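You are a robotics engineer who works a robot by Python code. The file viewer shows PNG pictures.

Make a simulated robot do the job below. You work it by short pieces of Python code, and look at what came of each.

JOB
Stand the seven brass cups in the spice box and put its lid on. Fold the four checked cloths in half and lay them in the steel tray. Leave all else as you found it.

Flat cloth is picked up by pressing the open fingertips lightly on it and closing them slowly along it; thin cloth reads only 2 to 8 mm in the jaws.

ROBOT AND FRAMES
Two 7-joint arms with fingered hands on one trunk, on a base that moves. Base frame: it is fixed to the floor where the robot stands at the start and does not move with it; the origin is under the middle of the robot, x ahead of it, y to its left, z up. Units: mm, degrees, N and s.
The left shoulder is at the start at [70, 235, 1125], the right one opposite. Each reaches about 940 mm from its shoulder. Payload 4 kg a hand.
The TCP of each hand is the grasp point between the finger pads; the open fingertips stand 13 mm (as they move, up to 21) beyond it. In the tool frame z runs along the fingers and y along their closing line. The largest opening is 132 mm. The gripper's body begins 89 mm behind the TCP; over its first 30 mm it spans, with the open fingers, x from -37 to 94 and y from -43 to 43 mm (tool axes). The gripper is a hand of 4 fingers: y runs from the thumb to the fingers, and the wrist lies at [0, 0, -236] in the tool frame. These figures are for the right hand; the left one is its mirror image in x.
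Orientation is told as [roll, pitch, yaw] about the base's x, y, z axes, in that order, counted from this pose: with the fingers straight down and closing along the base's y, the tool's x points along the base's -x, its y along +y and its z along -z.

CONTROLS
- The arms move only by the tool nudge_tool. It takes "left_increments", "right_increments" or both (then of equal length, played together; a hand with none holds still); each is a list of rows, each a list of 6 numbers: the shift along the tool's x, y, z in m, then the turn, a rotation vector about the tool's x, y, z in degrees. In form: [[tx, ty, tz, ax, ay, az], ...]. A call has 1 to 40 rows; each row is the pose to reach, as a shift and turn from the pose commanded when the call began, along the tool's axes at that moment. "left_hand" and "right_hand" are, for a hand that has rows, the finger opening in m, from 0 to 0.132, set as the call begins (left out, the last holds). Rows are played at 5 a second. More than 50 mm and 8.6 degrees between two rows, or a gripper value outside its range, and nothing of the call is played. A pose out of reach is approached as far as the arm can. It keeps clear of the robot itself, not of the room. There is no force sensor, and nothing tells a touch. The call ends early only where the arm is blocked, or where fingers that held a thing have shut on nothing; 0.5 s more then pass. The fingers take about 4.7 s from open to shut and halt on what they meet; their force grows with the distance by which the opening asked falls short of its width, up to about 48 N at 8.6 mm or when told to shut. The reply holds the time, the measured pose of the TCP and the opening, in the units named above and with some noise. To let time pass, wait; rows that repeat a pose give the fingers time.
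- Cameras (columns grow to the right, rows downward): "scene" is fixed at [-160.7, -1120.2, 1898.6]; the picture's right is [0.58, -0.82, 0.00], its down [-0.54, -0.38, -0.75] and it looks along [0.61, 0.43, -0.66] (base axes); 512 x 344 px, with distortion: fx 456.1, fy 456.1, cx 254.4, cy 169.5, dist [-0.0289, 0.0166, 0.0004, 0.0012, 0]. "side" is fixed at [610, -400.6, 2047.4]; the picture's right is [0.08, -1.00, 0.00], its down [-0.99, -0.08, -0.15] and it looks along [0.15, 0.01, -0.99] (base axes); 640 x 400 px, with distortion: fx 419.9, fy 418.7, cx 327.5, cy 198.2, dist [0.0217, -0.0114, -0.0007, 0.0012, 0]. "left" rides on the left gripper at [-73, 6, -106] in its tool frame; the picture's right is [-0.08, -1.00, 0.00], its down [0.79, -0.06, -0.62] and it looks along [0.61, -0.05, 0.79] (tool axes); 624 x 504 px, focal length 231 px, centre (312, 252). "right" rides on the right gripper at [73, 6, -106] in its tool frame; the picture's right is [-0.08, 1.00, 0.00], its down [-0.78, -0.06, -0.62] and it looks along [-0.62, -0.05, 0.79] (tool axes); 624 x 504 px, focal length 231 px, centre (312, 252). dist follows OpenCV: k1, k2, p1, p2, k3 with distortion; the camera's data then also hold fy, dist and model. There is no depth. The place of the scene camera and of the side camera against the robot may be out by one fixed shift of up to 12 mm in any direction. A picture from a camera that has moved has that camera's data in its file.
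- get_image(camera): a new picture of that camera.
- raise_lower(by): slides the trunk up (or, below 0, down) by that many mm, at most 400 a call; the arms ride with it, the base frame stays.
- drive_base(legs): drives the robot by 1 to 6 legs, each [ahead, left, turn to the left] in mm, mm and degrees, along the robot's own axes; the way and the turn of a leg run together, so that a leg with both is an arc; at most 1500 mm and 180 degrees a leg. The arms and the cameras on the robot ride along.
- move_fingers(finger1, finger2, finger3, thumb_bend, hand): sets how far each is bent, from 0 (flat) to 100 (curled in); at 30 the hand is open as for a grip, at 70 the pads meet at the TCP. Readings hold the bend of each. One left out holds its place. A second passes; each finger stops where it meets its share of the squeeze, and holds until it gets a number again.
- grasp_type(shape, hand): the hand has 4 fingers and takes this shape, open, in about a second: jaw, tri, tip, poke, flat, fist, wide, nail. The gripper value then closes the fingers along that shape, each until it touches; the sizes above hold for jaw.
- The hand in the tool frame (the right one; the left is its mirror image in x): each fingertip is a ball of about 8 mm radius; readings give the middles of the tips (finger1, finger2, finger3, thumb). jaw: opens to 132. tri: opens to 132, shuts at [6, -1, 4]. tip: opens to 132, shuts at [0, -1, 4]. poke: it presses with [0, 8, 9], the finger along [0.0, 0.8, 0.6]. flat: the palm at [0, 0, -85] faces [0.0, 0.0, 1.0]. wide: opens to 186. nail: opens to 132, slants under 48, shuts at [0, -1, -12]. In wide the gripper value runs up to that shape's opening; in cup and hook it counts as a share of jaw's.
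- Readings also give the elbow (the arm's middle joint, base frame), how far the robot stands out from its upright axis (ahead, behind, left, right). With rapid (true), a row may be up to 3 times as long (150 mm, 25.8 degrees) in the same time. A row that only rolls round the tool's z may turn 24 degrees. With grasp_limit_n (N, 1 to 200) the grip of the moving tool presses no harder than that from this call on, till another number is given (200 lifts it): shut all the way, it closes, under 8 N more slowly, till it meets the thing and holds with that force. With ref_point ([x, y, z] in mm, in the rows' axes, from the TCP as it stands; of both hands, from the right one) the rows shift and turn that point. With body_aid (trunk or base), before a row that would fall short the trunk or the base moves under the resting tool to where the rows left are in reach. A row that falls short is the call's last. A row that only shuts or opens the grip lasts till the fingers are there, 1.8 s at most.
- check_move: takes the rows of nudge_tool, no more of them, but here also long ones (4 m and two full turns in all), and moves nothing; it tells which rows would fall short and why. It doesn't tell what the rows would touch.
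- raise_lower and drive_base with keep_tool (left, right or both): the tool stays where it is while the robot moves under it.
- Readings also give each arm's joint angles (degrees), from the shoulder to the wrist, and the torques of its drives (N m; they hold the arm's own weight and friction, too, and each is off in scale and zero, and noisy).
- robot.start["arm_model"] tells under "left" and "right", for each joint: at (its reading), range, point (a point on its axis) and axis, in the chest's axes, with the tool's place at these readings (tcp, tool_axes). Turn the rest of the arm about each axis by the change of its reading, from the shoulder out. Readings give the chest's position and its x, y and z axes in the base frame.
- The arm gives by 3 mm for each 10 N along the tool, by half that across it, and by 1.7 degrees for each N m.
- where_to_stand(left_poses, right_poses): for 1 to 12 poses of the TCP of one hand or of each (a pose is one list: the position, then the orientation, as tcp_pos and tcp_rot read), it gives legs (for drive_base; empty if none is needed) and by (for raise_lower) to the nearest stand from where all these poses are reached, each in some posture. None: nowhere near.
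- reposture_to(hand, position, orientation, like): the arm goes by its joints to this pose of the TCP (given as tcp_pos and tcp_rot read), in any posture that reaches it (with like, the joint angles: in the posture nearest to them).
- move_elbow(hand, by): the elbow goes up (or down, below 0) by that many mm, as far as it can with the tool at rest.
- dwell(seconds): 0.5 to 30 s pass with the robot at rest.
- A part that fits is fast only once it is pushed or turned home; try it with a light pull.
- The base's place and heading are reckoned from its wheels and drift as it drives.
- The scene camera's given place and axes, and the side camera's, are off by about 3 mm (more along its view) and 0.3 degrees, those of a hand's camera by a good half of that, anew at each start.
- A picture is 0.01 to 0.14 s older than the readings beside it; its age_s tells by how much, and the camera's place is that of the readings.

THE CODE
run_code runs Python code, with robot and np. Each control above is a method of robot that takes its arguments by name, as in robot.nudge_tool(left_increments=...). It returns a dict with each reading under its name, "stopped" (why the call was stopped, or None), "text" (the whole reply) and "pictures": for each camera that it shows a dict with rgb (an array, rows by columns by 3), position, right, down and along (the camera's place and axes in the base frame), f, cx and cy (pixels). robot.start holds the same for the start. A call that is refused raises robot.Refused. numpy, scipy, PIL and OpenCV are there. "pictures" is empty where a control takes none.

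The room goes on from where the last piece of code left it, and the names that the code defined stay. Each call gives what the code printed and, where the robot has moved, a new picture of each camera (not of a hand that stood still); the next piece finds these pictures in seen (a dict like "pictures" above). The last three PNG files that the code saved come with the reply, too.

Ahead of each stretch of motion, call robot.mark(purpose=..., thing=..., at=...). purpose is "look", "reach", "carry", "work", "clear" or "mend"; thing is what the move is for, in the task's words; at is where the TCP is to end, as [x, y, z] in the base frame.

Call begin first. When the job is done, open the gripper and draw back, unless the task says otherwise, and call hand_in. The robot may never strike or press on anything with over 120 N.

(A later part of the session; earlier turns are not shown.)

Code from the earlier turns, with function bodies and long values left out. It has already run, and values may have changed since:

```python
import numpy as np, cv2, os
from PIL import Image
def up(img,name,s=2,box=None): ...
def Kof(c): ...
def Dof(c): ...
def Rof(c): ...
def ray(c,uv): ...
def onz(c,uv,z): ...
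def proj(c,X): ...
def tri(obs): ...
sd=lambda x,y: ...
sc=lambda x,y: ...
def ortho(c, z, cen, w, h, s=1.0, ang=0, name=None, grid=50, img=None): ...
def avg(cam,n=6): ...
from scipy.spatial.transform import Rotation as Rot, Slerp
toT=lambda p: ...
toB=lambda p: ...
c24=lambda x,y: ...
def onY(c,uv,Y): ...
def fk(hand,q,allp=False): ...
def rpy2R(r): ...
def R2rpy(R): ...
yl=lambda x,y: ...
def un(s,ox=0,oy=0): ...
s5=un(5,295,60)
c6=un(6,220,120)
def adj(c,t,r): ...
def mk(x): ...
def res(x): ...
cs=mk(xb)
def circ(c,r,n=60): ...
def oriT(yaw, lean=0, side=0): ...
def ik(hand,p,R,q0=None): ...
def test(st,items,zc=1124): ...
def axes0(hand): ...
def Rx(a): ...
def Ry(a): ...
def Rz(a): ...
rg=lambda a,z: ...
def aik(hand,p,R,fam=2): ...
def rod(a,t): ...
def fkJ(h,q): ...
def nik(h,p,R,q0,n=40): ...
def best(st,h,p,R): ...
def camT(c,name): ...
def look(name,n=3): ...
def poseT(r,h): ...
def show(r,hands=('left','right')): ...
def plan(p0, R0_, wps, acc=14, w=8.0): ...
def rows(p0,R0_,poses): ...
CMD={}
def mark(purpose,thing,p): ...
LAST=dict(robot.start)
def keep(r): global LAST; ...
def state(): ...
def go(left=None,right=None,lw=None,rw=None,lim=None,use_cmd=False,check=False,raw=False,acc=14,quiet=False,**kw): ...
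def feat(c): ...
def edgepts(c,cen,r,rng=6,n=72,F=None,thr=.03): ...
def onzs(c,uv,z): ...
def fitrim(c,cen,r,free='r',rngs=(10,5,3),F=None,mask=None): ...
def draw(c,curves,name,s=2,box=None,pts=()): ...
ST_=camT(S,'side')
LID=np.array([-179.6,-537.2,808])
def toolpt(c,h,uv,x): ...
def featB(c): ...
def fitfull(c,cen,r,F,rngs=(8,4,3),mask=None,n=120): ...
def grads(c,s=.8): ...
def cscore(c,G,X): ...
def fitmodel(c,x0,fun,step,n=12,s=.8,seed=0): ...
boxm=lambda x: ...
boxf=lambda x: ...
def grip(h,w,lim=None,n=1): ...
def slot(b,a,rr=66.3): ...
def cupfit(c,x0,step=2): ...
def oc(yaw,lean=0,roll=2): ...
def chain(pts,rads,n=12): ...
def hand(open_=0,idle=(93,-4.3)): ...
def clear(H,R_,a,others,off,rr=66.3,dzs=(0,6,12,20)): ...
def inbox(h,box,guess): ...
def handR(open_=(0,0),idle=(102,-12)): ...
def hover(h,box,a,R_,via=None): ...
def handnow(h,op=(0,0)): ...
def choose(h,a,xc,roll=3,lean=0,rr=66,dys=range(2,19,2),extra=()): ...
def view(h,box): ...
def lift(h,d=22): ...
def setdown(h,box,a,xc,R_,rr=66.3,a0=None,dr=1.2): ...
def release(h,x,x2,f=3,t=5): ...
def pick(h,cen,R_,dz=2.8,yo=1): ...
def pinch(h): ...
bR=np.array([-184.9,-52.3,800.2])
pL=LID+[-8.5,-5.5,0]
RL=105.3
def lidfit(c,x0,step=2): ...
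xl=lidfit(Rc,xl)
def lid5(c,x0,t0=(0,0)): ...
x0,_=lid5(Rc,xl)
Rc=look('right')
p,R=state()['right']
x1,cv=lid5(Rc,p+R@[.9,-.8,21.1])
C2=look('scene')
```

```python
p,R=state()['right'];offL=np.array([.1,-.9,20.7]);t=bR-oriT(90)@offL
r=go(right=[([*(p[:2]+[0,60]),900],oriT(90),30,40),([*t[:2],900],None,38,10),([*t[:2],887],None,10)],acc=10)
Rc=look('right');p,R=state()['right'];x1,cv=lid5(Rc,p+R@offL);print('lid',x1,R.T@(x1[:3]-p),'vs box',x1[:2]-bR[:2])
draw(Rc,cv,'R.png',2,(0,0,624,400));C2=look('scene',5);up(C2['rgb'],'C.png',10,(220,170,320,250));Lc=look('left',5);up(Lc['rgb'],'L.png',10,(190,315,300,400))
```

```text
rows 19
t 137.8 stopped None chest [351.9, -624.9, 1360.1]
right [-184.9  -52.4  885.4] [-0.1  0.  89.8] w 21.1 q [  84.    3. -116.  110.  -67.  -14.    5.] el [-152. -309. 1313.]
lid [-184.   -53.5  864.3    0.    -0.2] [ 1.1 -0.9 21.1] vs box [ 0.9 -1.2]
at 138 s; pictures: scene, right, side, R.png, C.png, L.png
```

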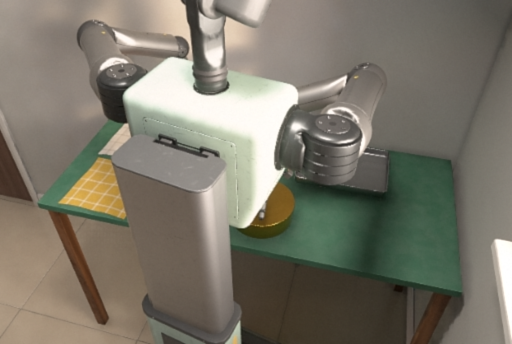

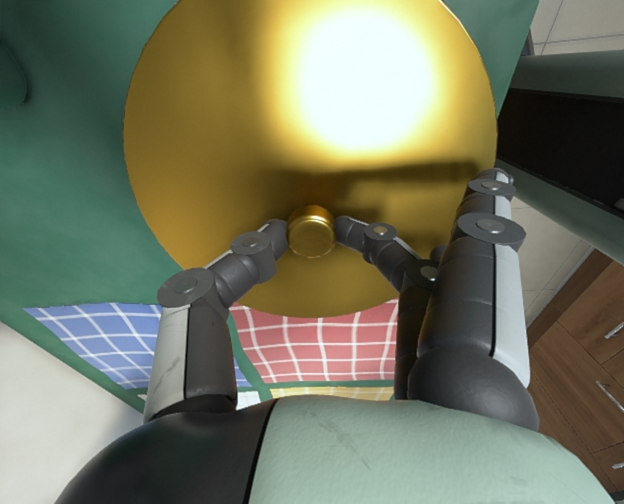

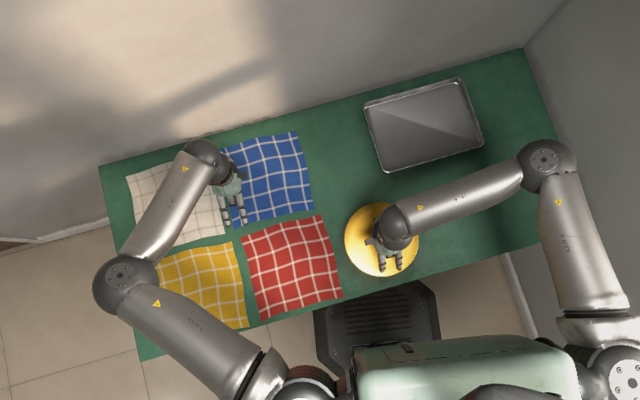

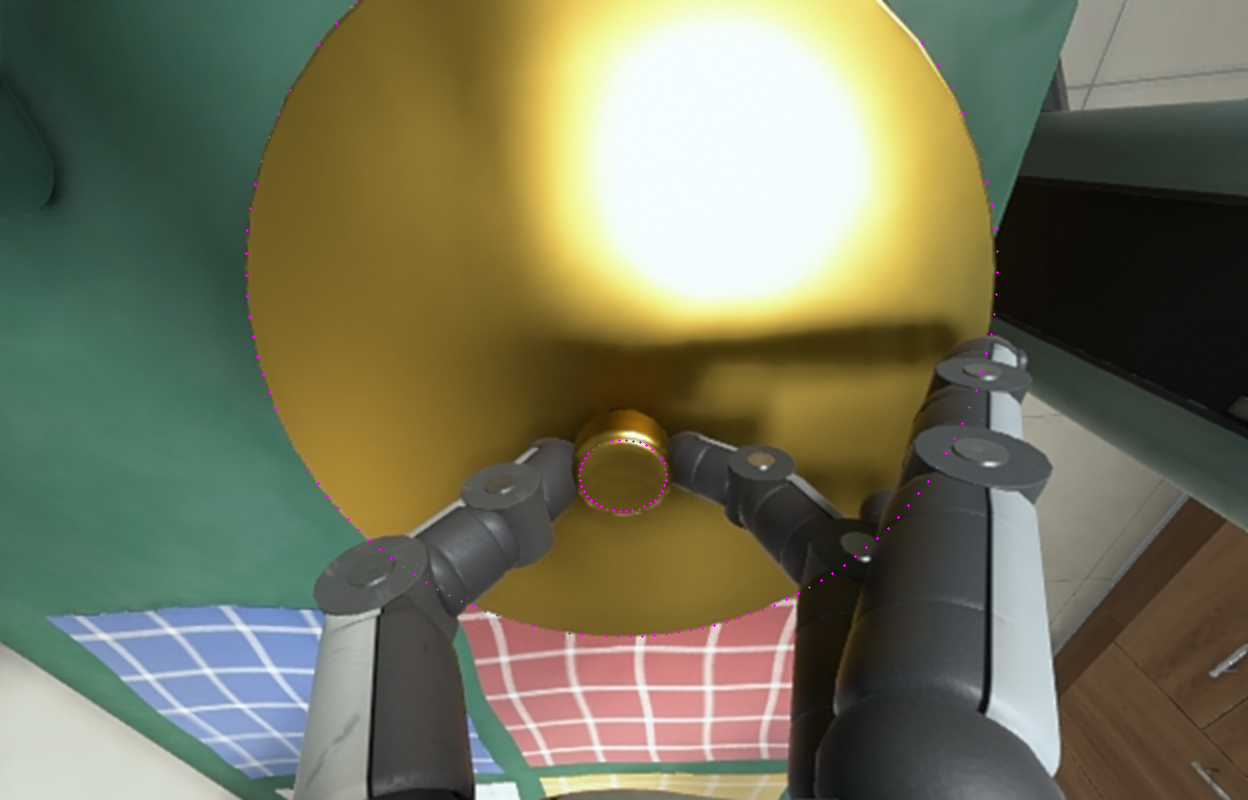

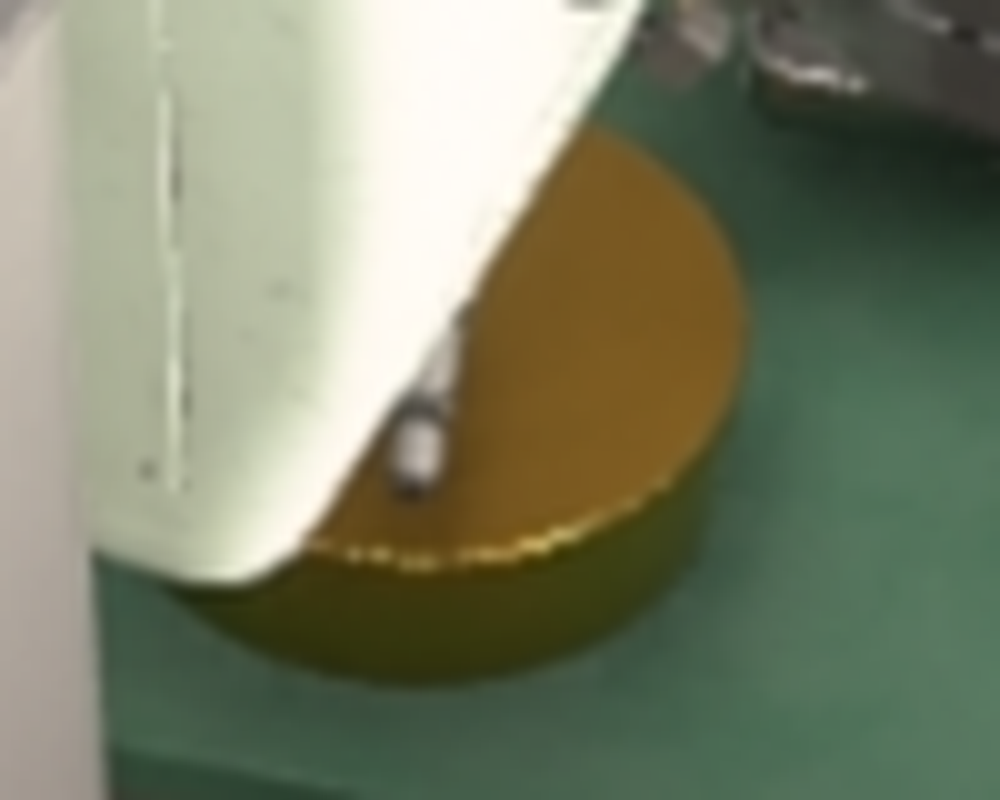

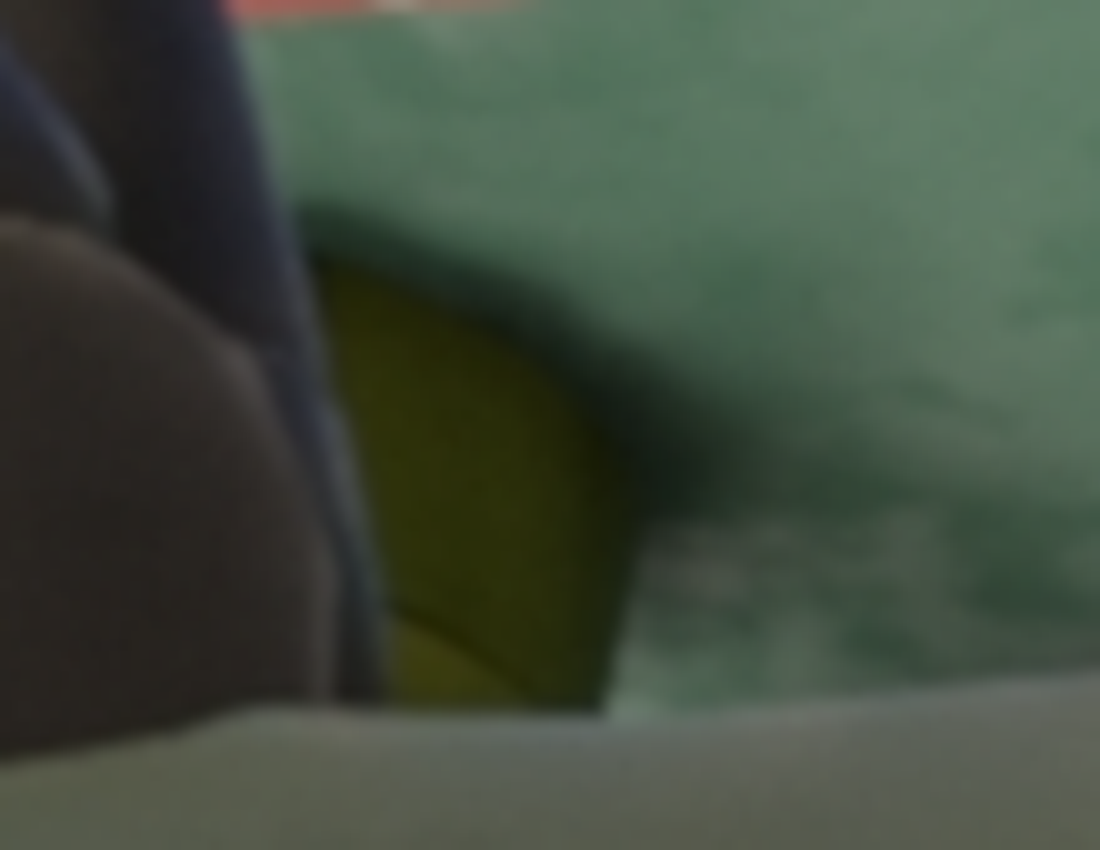

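```python
p,R=state()['right'];tq0=np.array(LAST['right_joint torques'])
t=p+[-.9,.7,0]
r=go(right=[([*t[:2],883.5],oriT(90),3,0),([*t[:2],872],None,3.5)]);print(np.array(LAST['right_joint torques'])-tq0)
Rc=look('right');p,R=state()['right'];x1,cv=lid5(Rc,p+R@offL);print('lid',x1,R.T@(x1[:3]-p),'vs box',x1[:2]-bR[:2])
draw(Rc,cv,'R.png',2,(0,0,624,400));C2=look('scene',5);up(C2['rgb'],'C.png',10,(220,170,320,250));Lc=look('left',5);up(Lc['rgb'],'L.png',10,(190,315,300,400))
```

```text
rows 5
t 139.1 stopped None chest [351.9, -624.9, 1360.1]
right [-185.7  -51.7  872.5] [-0.1  0.  89.8] w 21.1 q [  83.    2. -117.  108.  -66.  -15.    4.] el [-153. -307. 1304.]
[-0.5 -0.9 -0.3  0.1 -0.2 -0.   0.1]
lid [-184.5  -51.9  851.    -0.9   -0.3] [ 0.2 -1.1 21.5] vs box [0.4 0.4]
at 139 s; pictures: scene, right, side, R.png, C.png, L.png
```

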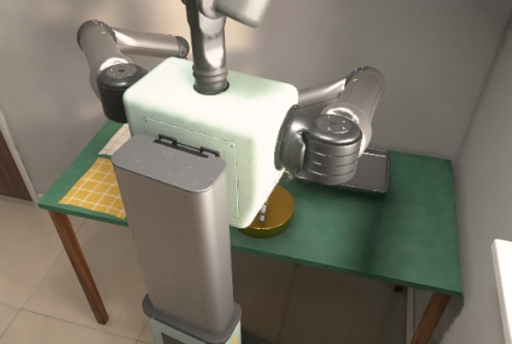

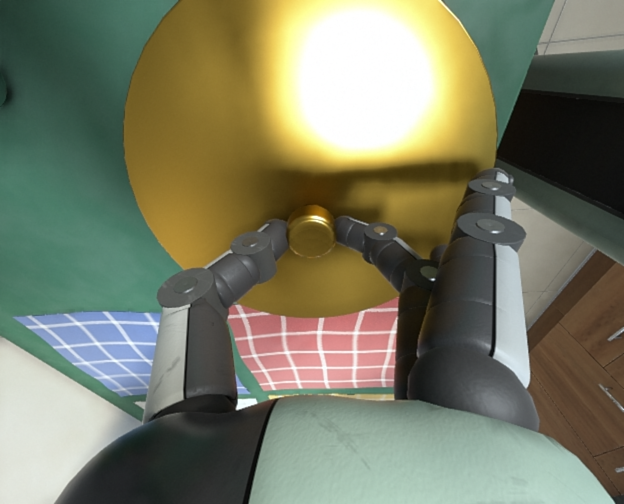

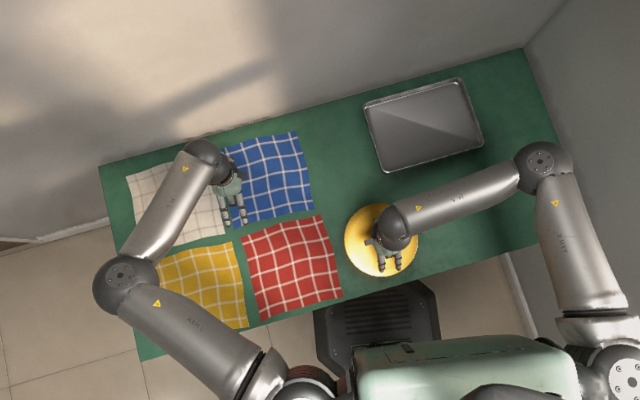

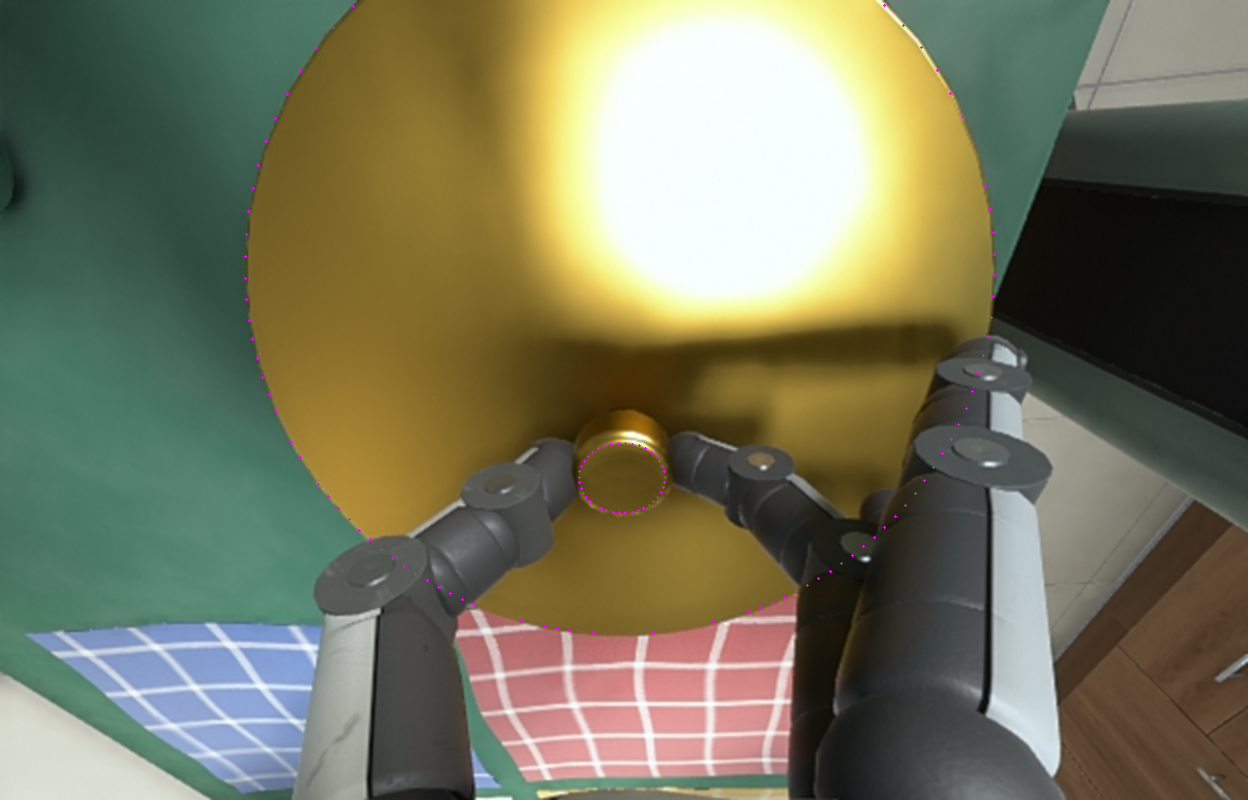

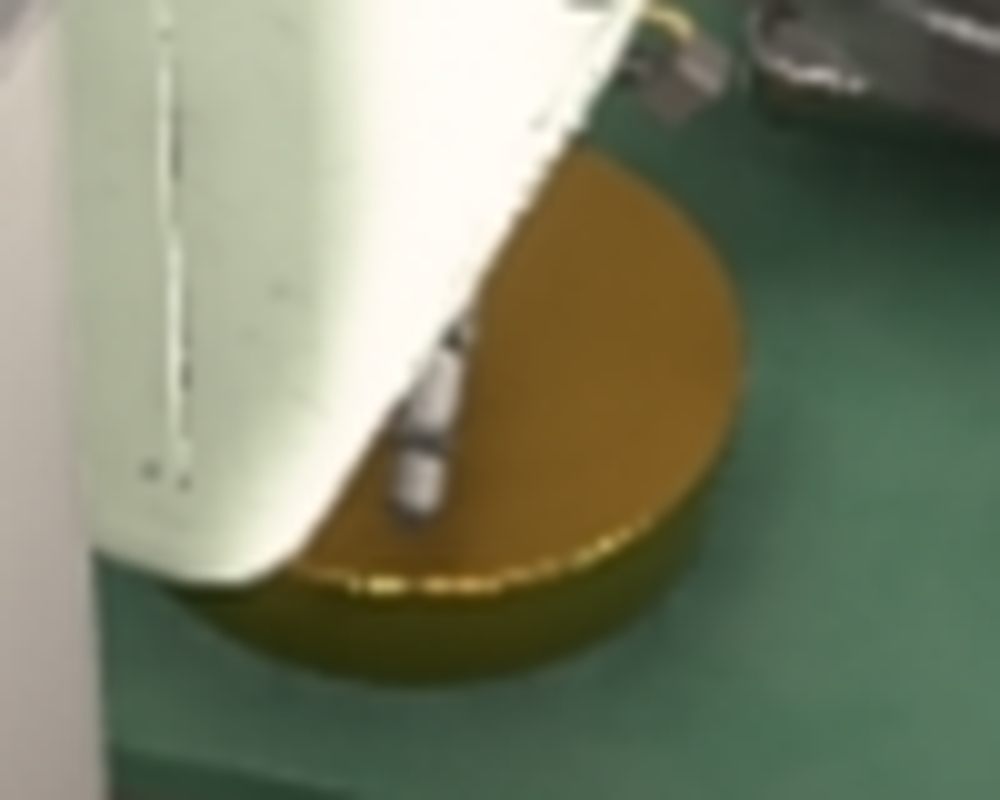

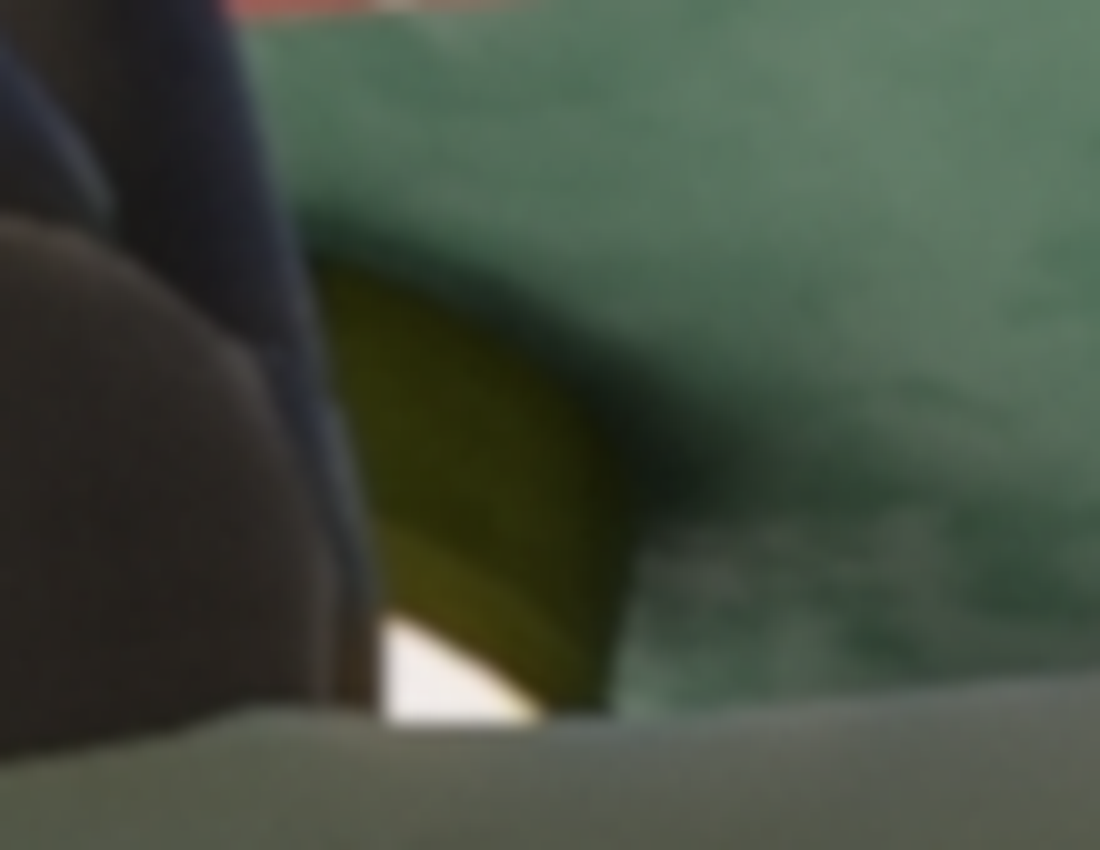

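```python
mark('work','lid',[*t[:2],868])
pc,Rc_=CMD['right']
r=go(right=[([*pc[:2],864],None,3)],use_cmd=True);print(np.array(LAST['right_joint torques'])-tq0,LAST['right_fingertips'])
Rc=look('right');p,R=state()['right'];x1,cv=lid5(Rc,p+R@offL-[0,0,-1]);print('lid',x1,R.T@(x1[:3]-p),'vs box',x1[:2]-bR[:2])
def force(h,dt):
    q=np.array(LAST[h+'_joint angles']);J=fkJ(h,q)[2][:3]*180/np.pi/1000;return np.linalg.lstsq(J.T,dt,rcond=None)[0]
print('force',force('right',np.array(LAST['right_joint torques'])-tq0))
draw(Rc,cv,'R.png',2,(0,0,624,400));Lc=look('left',5);up(Lc['rgb'],'L.png',10,(190,315,300,400))
```

```text
rows 3
t 140.2 stopped None chest [350.8, -624.9, 1360.3]
right [-185.6  -50.6  870.3] [ 0.3 -0.1 90. ] w 21.4 q [  83.    2. -117.  107.  -66.  -15.    3.] el [-153. -307. 1302.]
[-3.8  0.5 -3.5 -0.9 -0.2  0.   0. ] [[22.8, 87.1, 0.0], [0.6, 18.5, 4.3], [-22.9, 79.9, 2.9], [0.2, -18.8, 3.6]]
lid [-184.7  -51.1  850.    -1.1    0.4] [ 0.5 -1.  20.3] vs box [0.2 1.2]
force [ -0.1  -0.  -13.7]
at 140 s; pictures: scene, side, R.png, L.png
```

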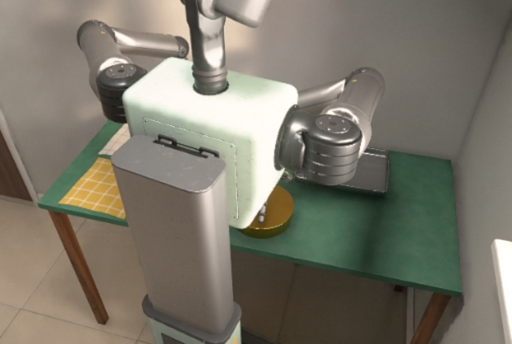

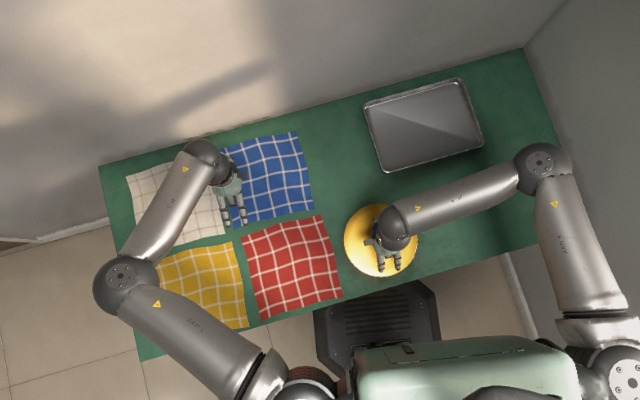

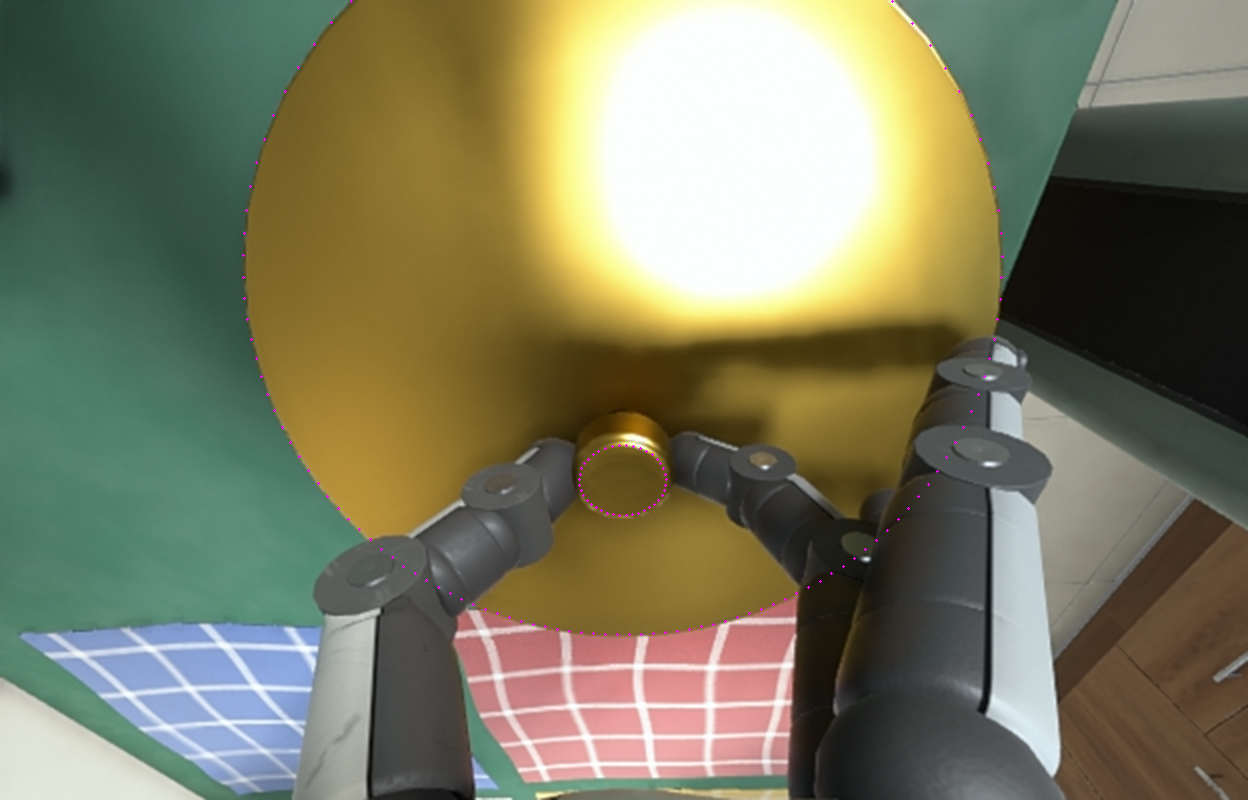

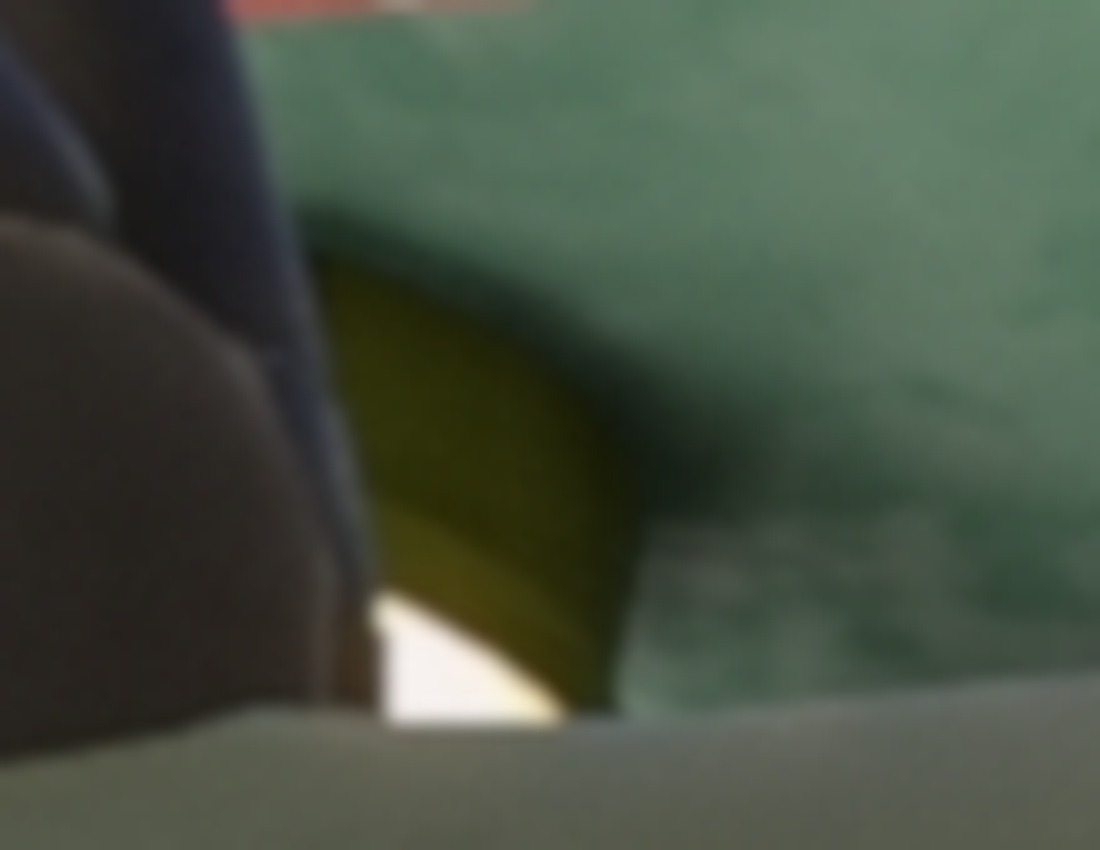

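```python
pc,Rc_=CMD['right']
r=go(right=[([*pc[:2],853.5],None,4)],use_cmd=True);print('force',force('right',np.array(LAST['right_joint torques'])-tq0),LAST['right_fingertips'])
Rc=look('right');p,R=state()['right'];x1,cv=lid5(Rc,[*bR[:2],850]);print('lid',x1,R.T@(x1[:3]-p),'vs box',x1[:2]-bR[:2])
draw(Rc,cv,'R.png',2,(0,0,624,400));Lc=look('left',5);up(Lc['rgb'],'L.png',10,(190,315,300,400))
```

```text
rows 3
t 141.1 stopped None chest [349.8, -625.4, 1360.4]
right [-185.1  -50.1  863.5] [-0.3 -0.1 89.9] w 20.8 q [  82.    2. -117.  106.  -65.  -16.    3.] el [-154. -305. 1297.]
force [ -2.    1.2 -19.9] [[22.8, 87.1, 0.0], [-0.4, 15.9, 3.6], [-22.9, 78.1, 4.3], [-0.3, -16.9, 2.0]]
lid [-185.1  -51.9  850.8   -0.8    0.7] [ 1.8  0.1 12.7] vs box [-0.2  0.4]
at 141 s; pictures: scene, right, side, R.png, L.png
```

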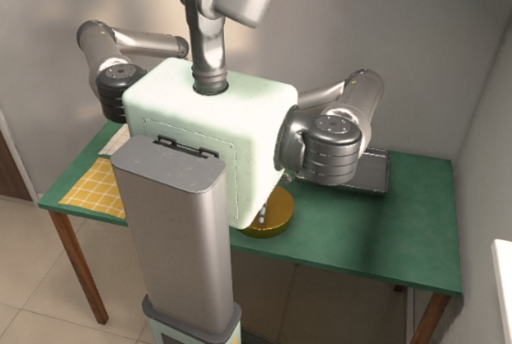

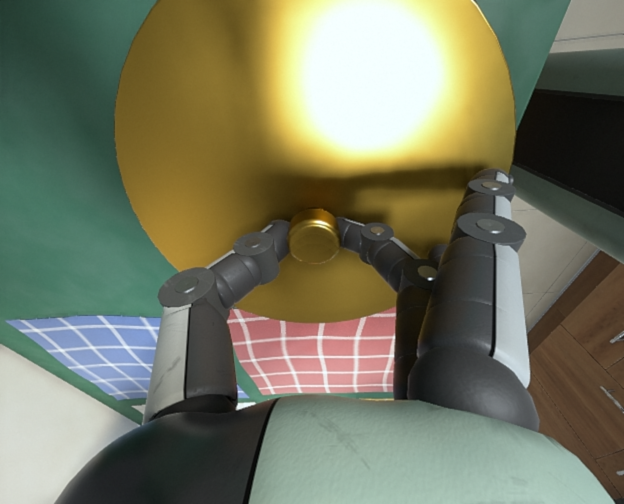

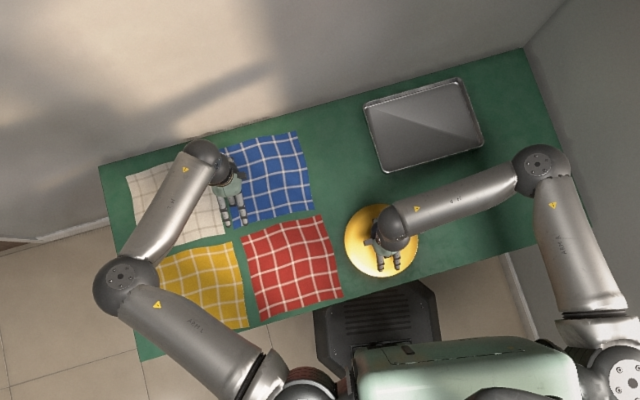

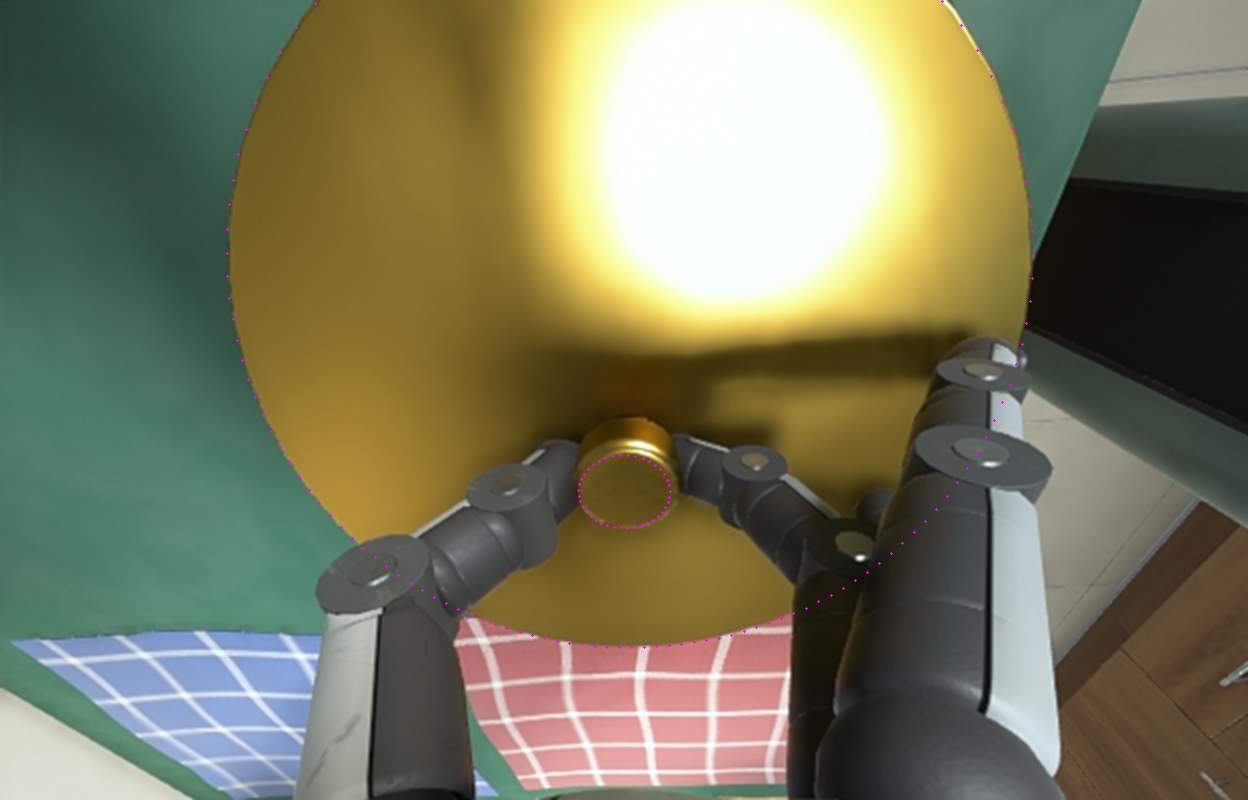

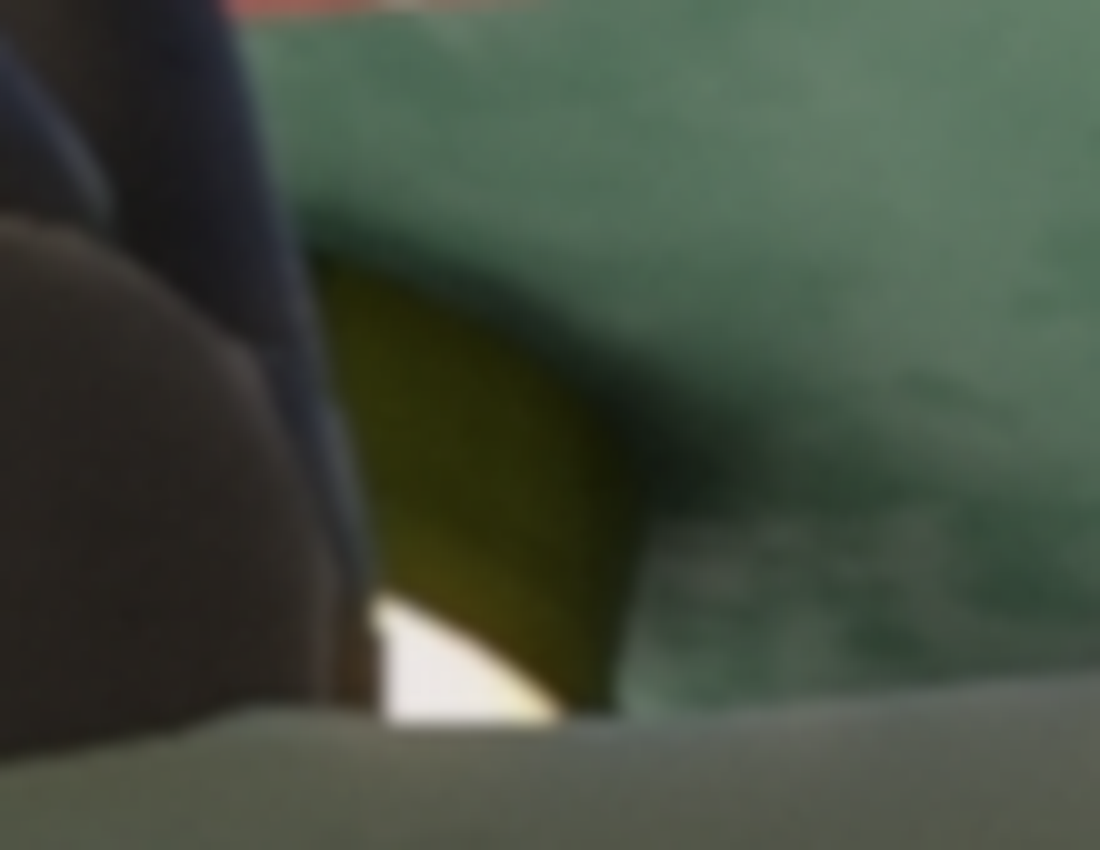

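```python
pc,Rc_=CMD['right']
r=go(right=[([*pc[:2],845],None,4.5)],use_cmd=True);print('force',force('right',np.array(LAST['right_joint torques'])-tq0))
La=look('left',5)
r=go(right=[([*pc[:2],868.5],None,7)],use_cmd=True);print('force',force('right',np.array(LAST['right_joint torques'])-tq0),LAST['right_fingertips'])
Rc=look('right');p,R=state()['right'];x1,cv=lid5(Rc,[*bR[:2],853]);print('lid',x1,R.T@(x1[:3]-p),'vs box',x1[:2]-bR[:2])
Lc=look('left',5);up(np.hstack([La['rgb'][325:395,215:275],Lc['rgb'][325:395,215:275]]),'L.png',12)
```

```text
rows 3
t 142.1 stopped None chest [348.4, -625.6, 1360.5]
right [-183.6  -48.7  862.7] [-0.9 -0.2 90.1] w 24.1 q [  82.    2. -118.  106.  -65.  -16.    3.] el [-154. -304. 1296.]
force [ -1.2   1.8 -39.4]
rows 4
t 143.2 stopped None chest [352.2, -624.0, 1359.8]
right [-185.6  -51.1  868.8] [ 0.1  0.1 90. ] w 21.1 q [  82.    2. -117.  108.  -66.  -15.    4.] el [-154. -306. 1300.]
force [-1.4 -1.6 -0.1] [[22.8, 87.1, 0.0], [-0.1, 15.0, 3.2], [-23.4, 78.1, 2.8], [0.3, -18.3, 1.2]]
lid [-185.8  -53.5  855.4   -0.8    1.8] [ 2.4  0.2 13.4] vs box [-0.9 -1.2]
at 143 s; pictures: scene, right, side, L.png
```

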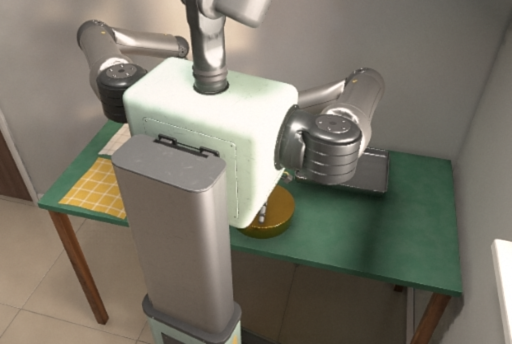

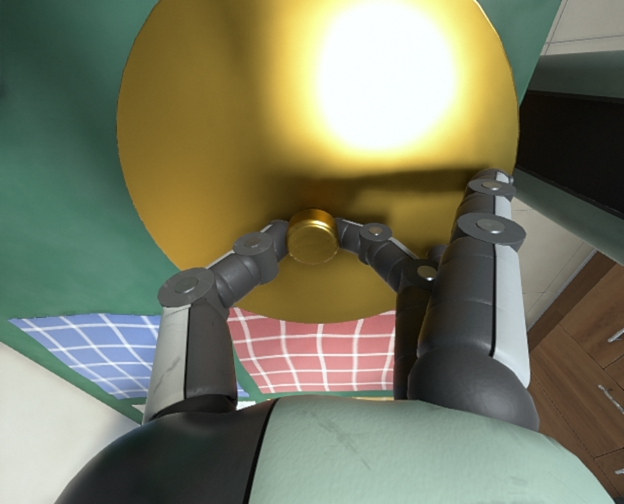

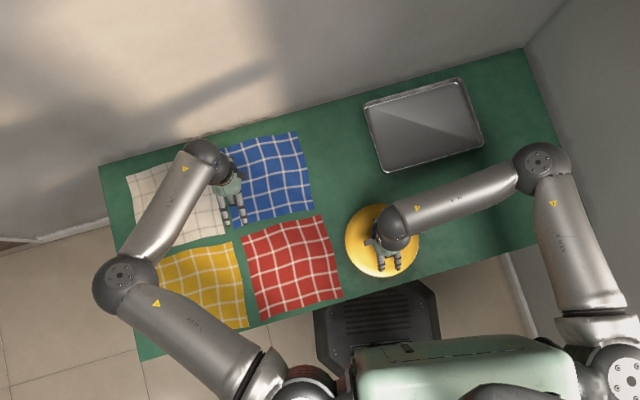

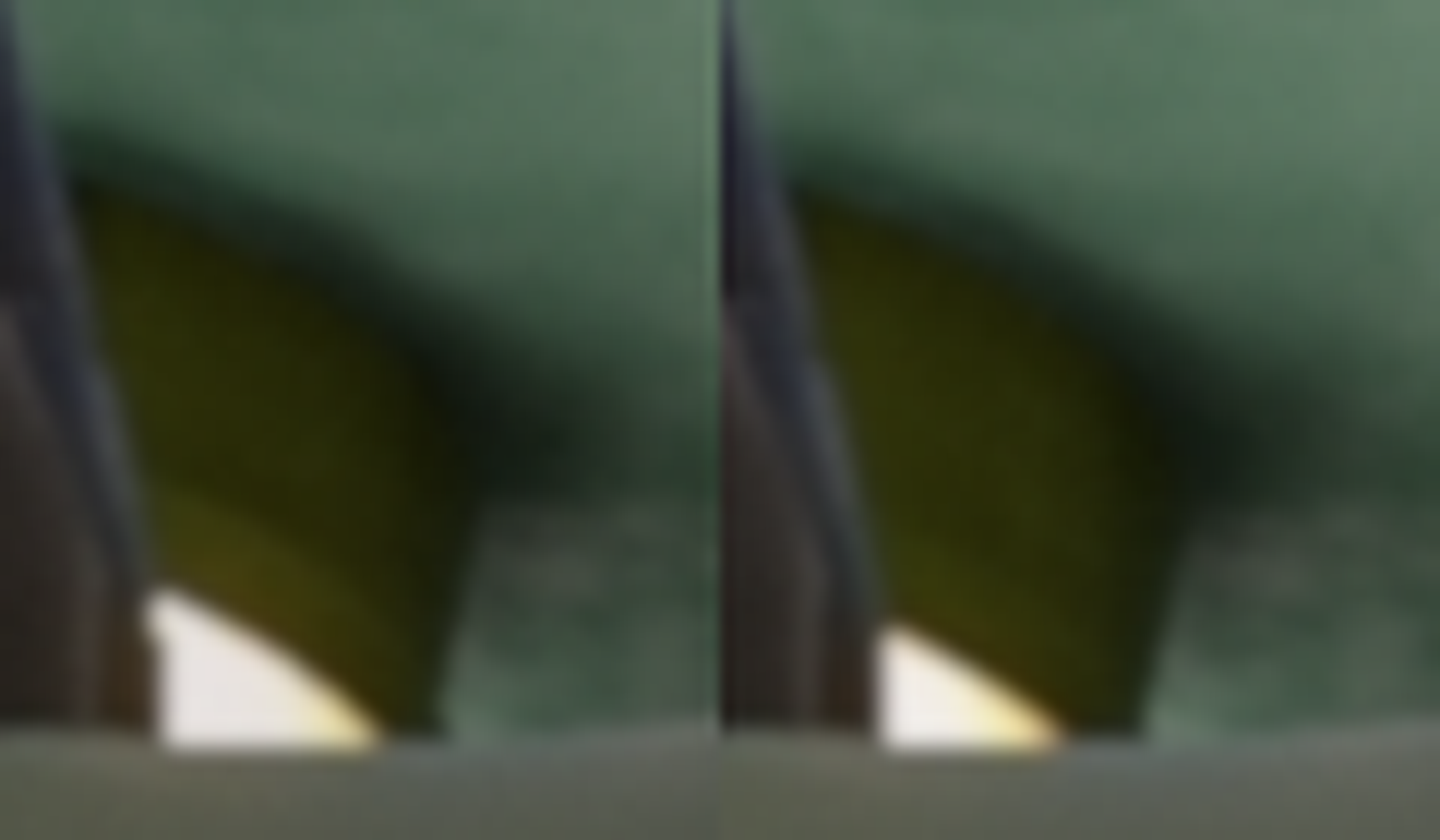

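```python
r=go(right=[([*pc[:2],859.5],None,4)],use_cmd=True);print('force',force('right',np.array(LAST['right_joint torques'])-tq0))
mark('clear','lid',[*pc[:2],930])
pc,Rc_=CMD['right']
r=go(right=[([*pc[:2],864.5],None,1.5)],use_cmd=True,rw=44);print(LAST['right_fingertips'])
Rc=look('right');p,R=state()['right'];x1,cv=lid5(Rc,[*bR[:2],850.5]);print('lid',x1,R.T@(x1[:3]-p),'vs box',x1[:2]-bR[:2])
Lc=look('left',5);up(np.hstack([La['rgb'][325:395,215:275],Lc['rgb'][325:395,215:275]]),'L.png',12)
```

```text
rows 3
t 144.0 stopped None chest [351.2, -624.8, 1360.3]
right [-186.   -51.7  863.8] [-0.4  0.  89.9] w 20.5 q [  82.    2. -117.  107.  -66.  -16.    3.] el [-154. -306. 1297.]
force [ -0.7   1.1 -11.9]
rows 4
t 145.3 stopped None chest [351.7, -624.8, 1360.2]
right [-185.5  -52.1  864.9] [ 0.3  0.1 89.9] w 47.5 q [  82.    2. -117.  107.  -66.  -15.    3.] el [-154. -306. 1297.]
[[22.3, 94.8, -5.9], [0.2, 31.7, 4.1], [-23.0, 95.4, -5.6], [0.2, -32.3, 2.7]]
lid [-186.4  -54.   850.4   -0.5    0.7] [ 1.9  0.8 14.5] vs box [-1.5 -1.7]
at 145 s; pictures: scene, right, side, L.png
```

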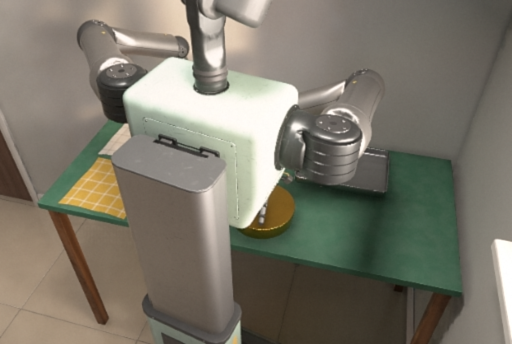

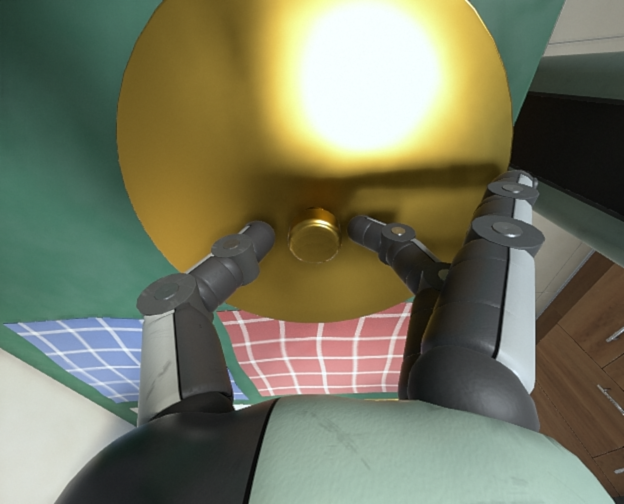

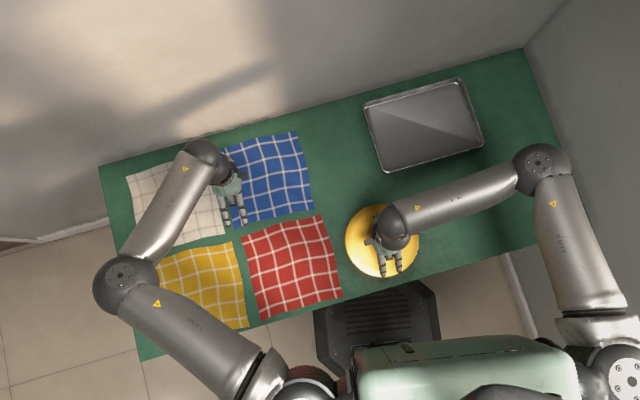

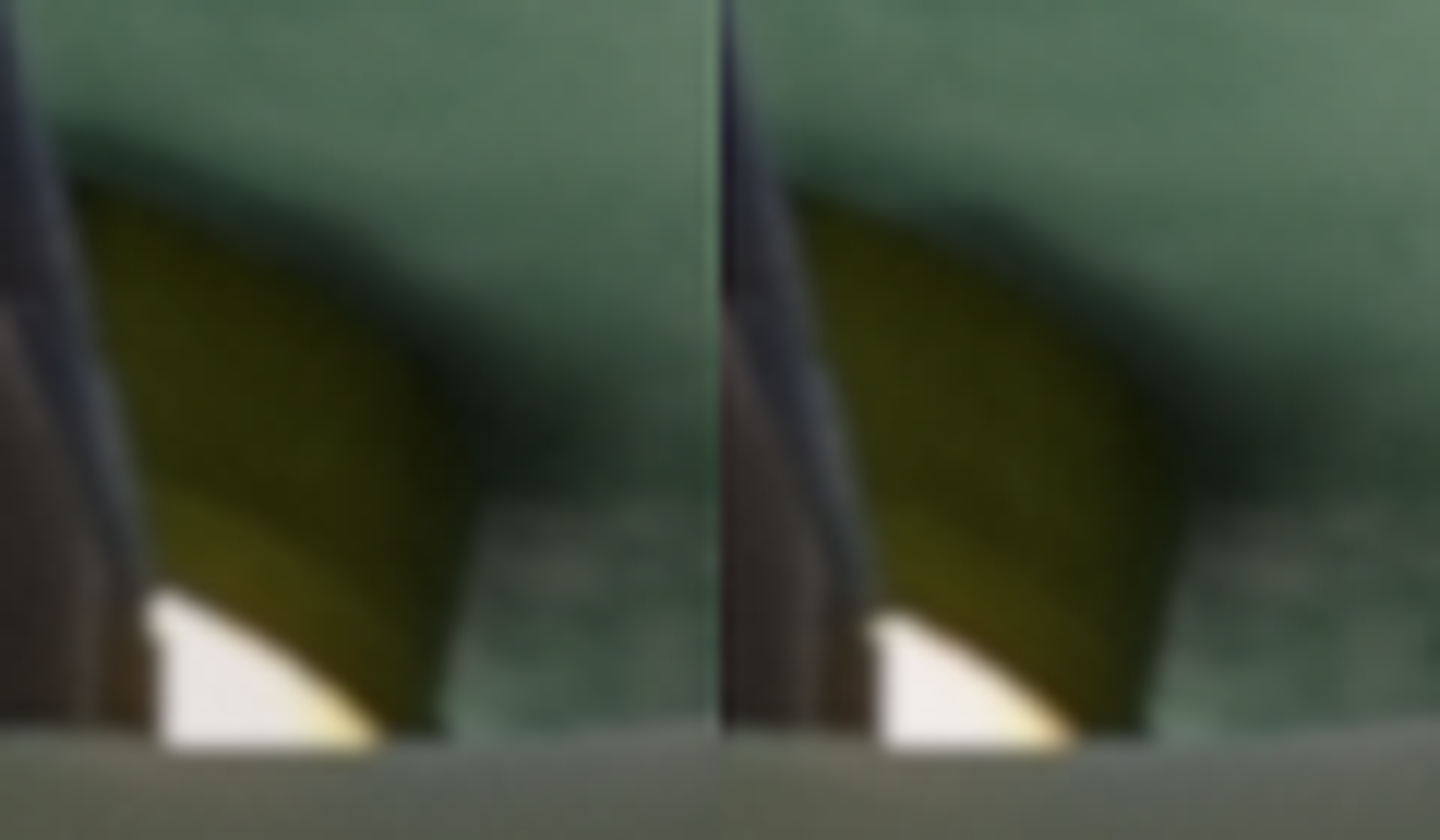

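```python
import glob,json
fs=sorted(glob.glob('pics/*side.png'));print(len(fs),fs[:3])
S_a=ST_  # start picture
def orthoT(c,z,cen,w,h,s,name=None,grid=None):
    o=ortho(c,z,cen,w,h,s,0)
    if grid:
        o=np.ascontiguousarray(o);H,W=o.shape[:2]
        for X in np.arange(np.ceil((cen[0]-h/2)/grid)*grid,cen[0]+h/2,grid):
            v=int(H/2-(X-cen[0])*s);cv2.line(o,(0,v),(14,v),(255,255,255),1);cv2.putText(o,str(int(X)),(16,v+4),0,.4,(255,255,255),1)
            for Y in np.arange(np.ceil((cen[1]-w/2)/grid)*grid,cen[1]+w/2,grid): cv2.circle(o,(int(W/2-(Y-cen[1])*s),v),1,(255,0,255),-1)
        for Y in np.arange(np.ceil((cen[1]-w/2)/grid)*grid,cen[1]+w/2,grid):
            u=int(W/2-(Y-cen[1])*s);cv2.line(o,(u,0),(u,10),(255,255,255),1);cv2.putText(o,str(int(Y)),(u-12,24),0,.4,(255,255,255),1)
    if name: Image.fromarray(o).save(name)
    return o
S2=look('side',5)
o1=orthoT(S_a,799,(-40,360),640,620,1.6,'a.png',50)
orthoT(S2,826,(115,-280),420,320,3,'b.png',50)
for a,b in[((342,228),(525,118)),((818,86),(1008,186)),((945,422),(992,436)),((455,566),(458,335))]: print(toT(tri([(cs['S'],s5(*a)),(cs['C'],c6(*b))])[0]))
# a picture with white and yellow free
for f in fs:
    im=np.array(Image.open(f).convert('RGB'))
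    if im[275,160,0]>150 and im[275,160,2]<90 and im[235,160].min()>150 and im[170,200].min()>150: S_b={**ST_,'rgb':im};print(f);break
orthoT(S_b,799,(-40,490),360,620,1.6,'c.png',50);
```

```text
75 ['pics/000_side.png', 'pics/001_side.png', 'pics/002_side.png']
[ 226.5 -125.4  820.7]
[ 229.4 -429.4  825.1]
[   6.5 -433.   820.8]
[   4.  -125.4  828.5]
pics/036_side.png
at 145 s; pictures: a.png, b.png, c.png
```

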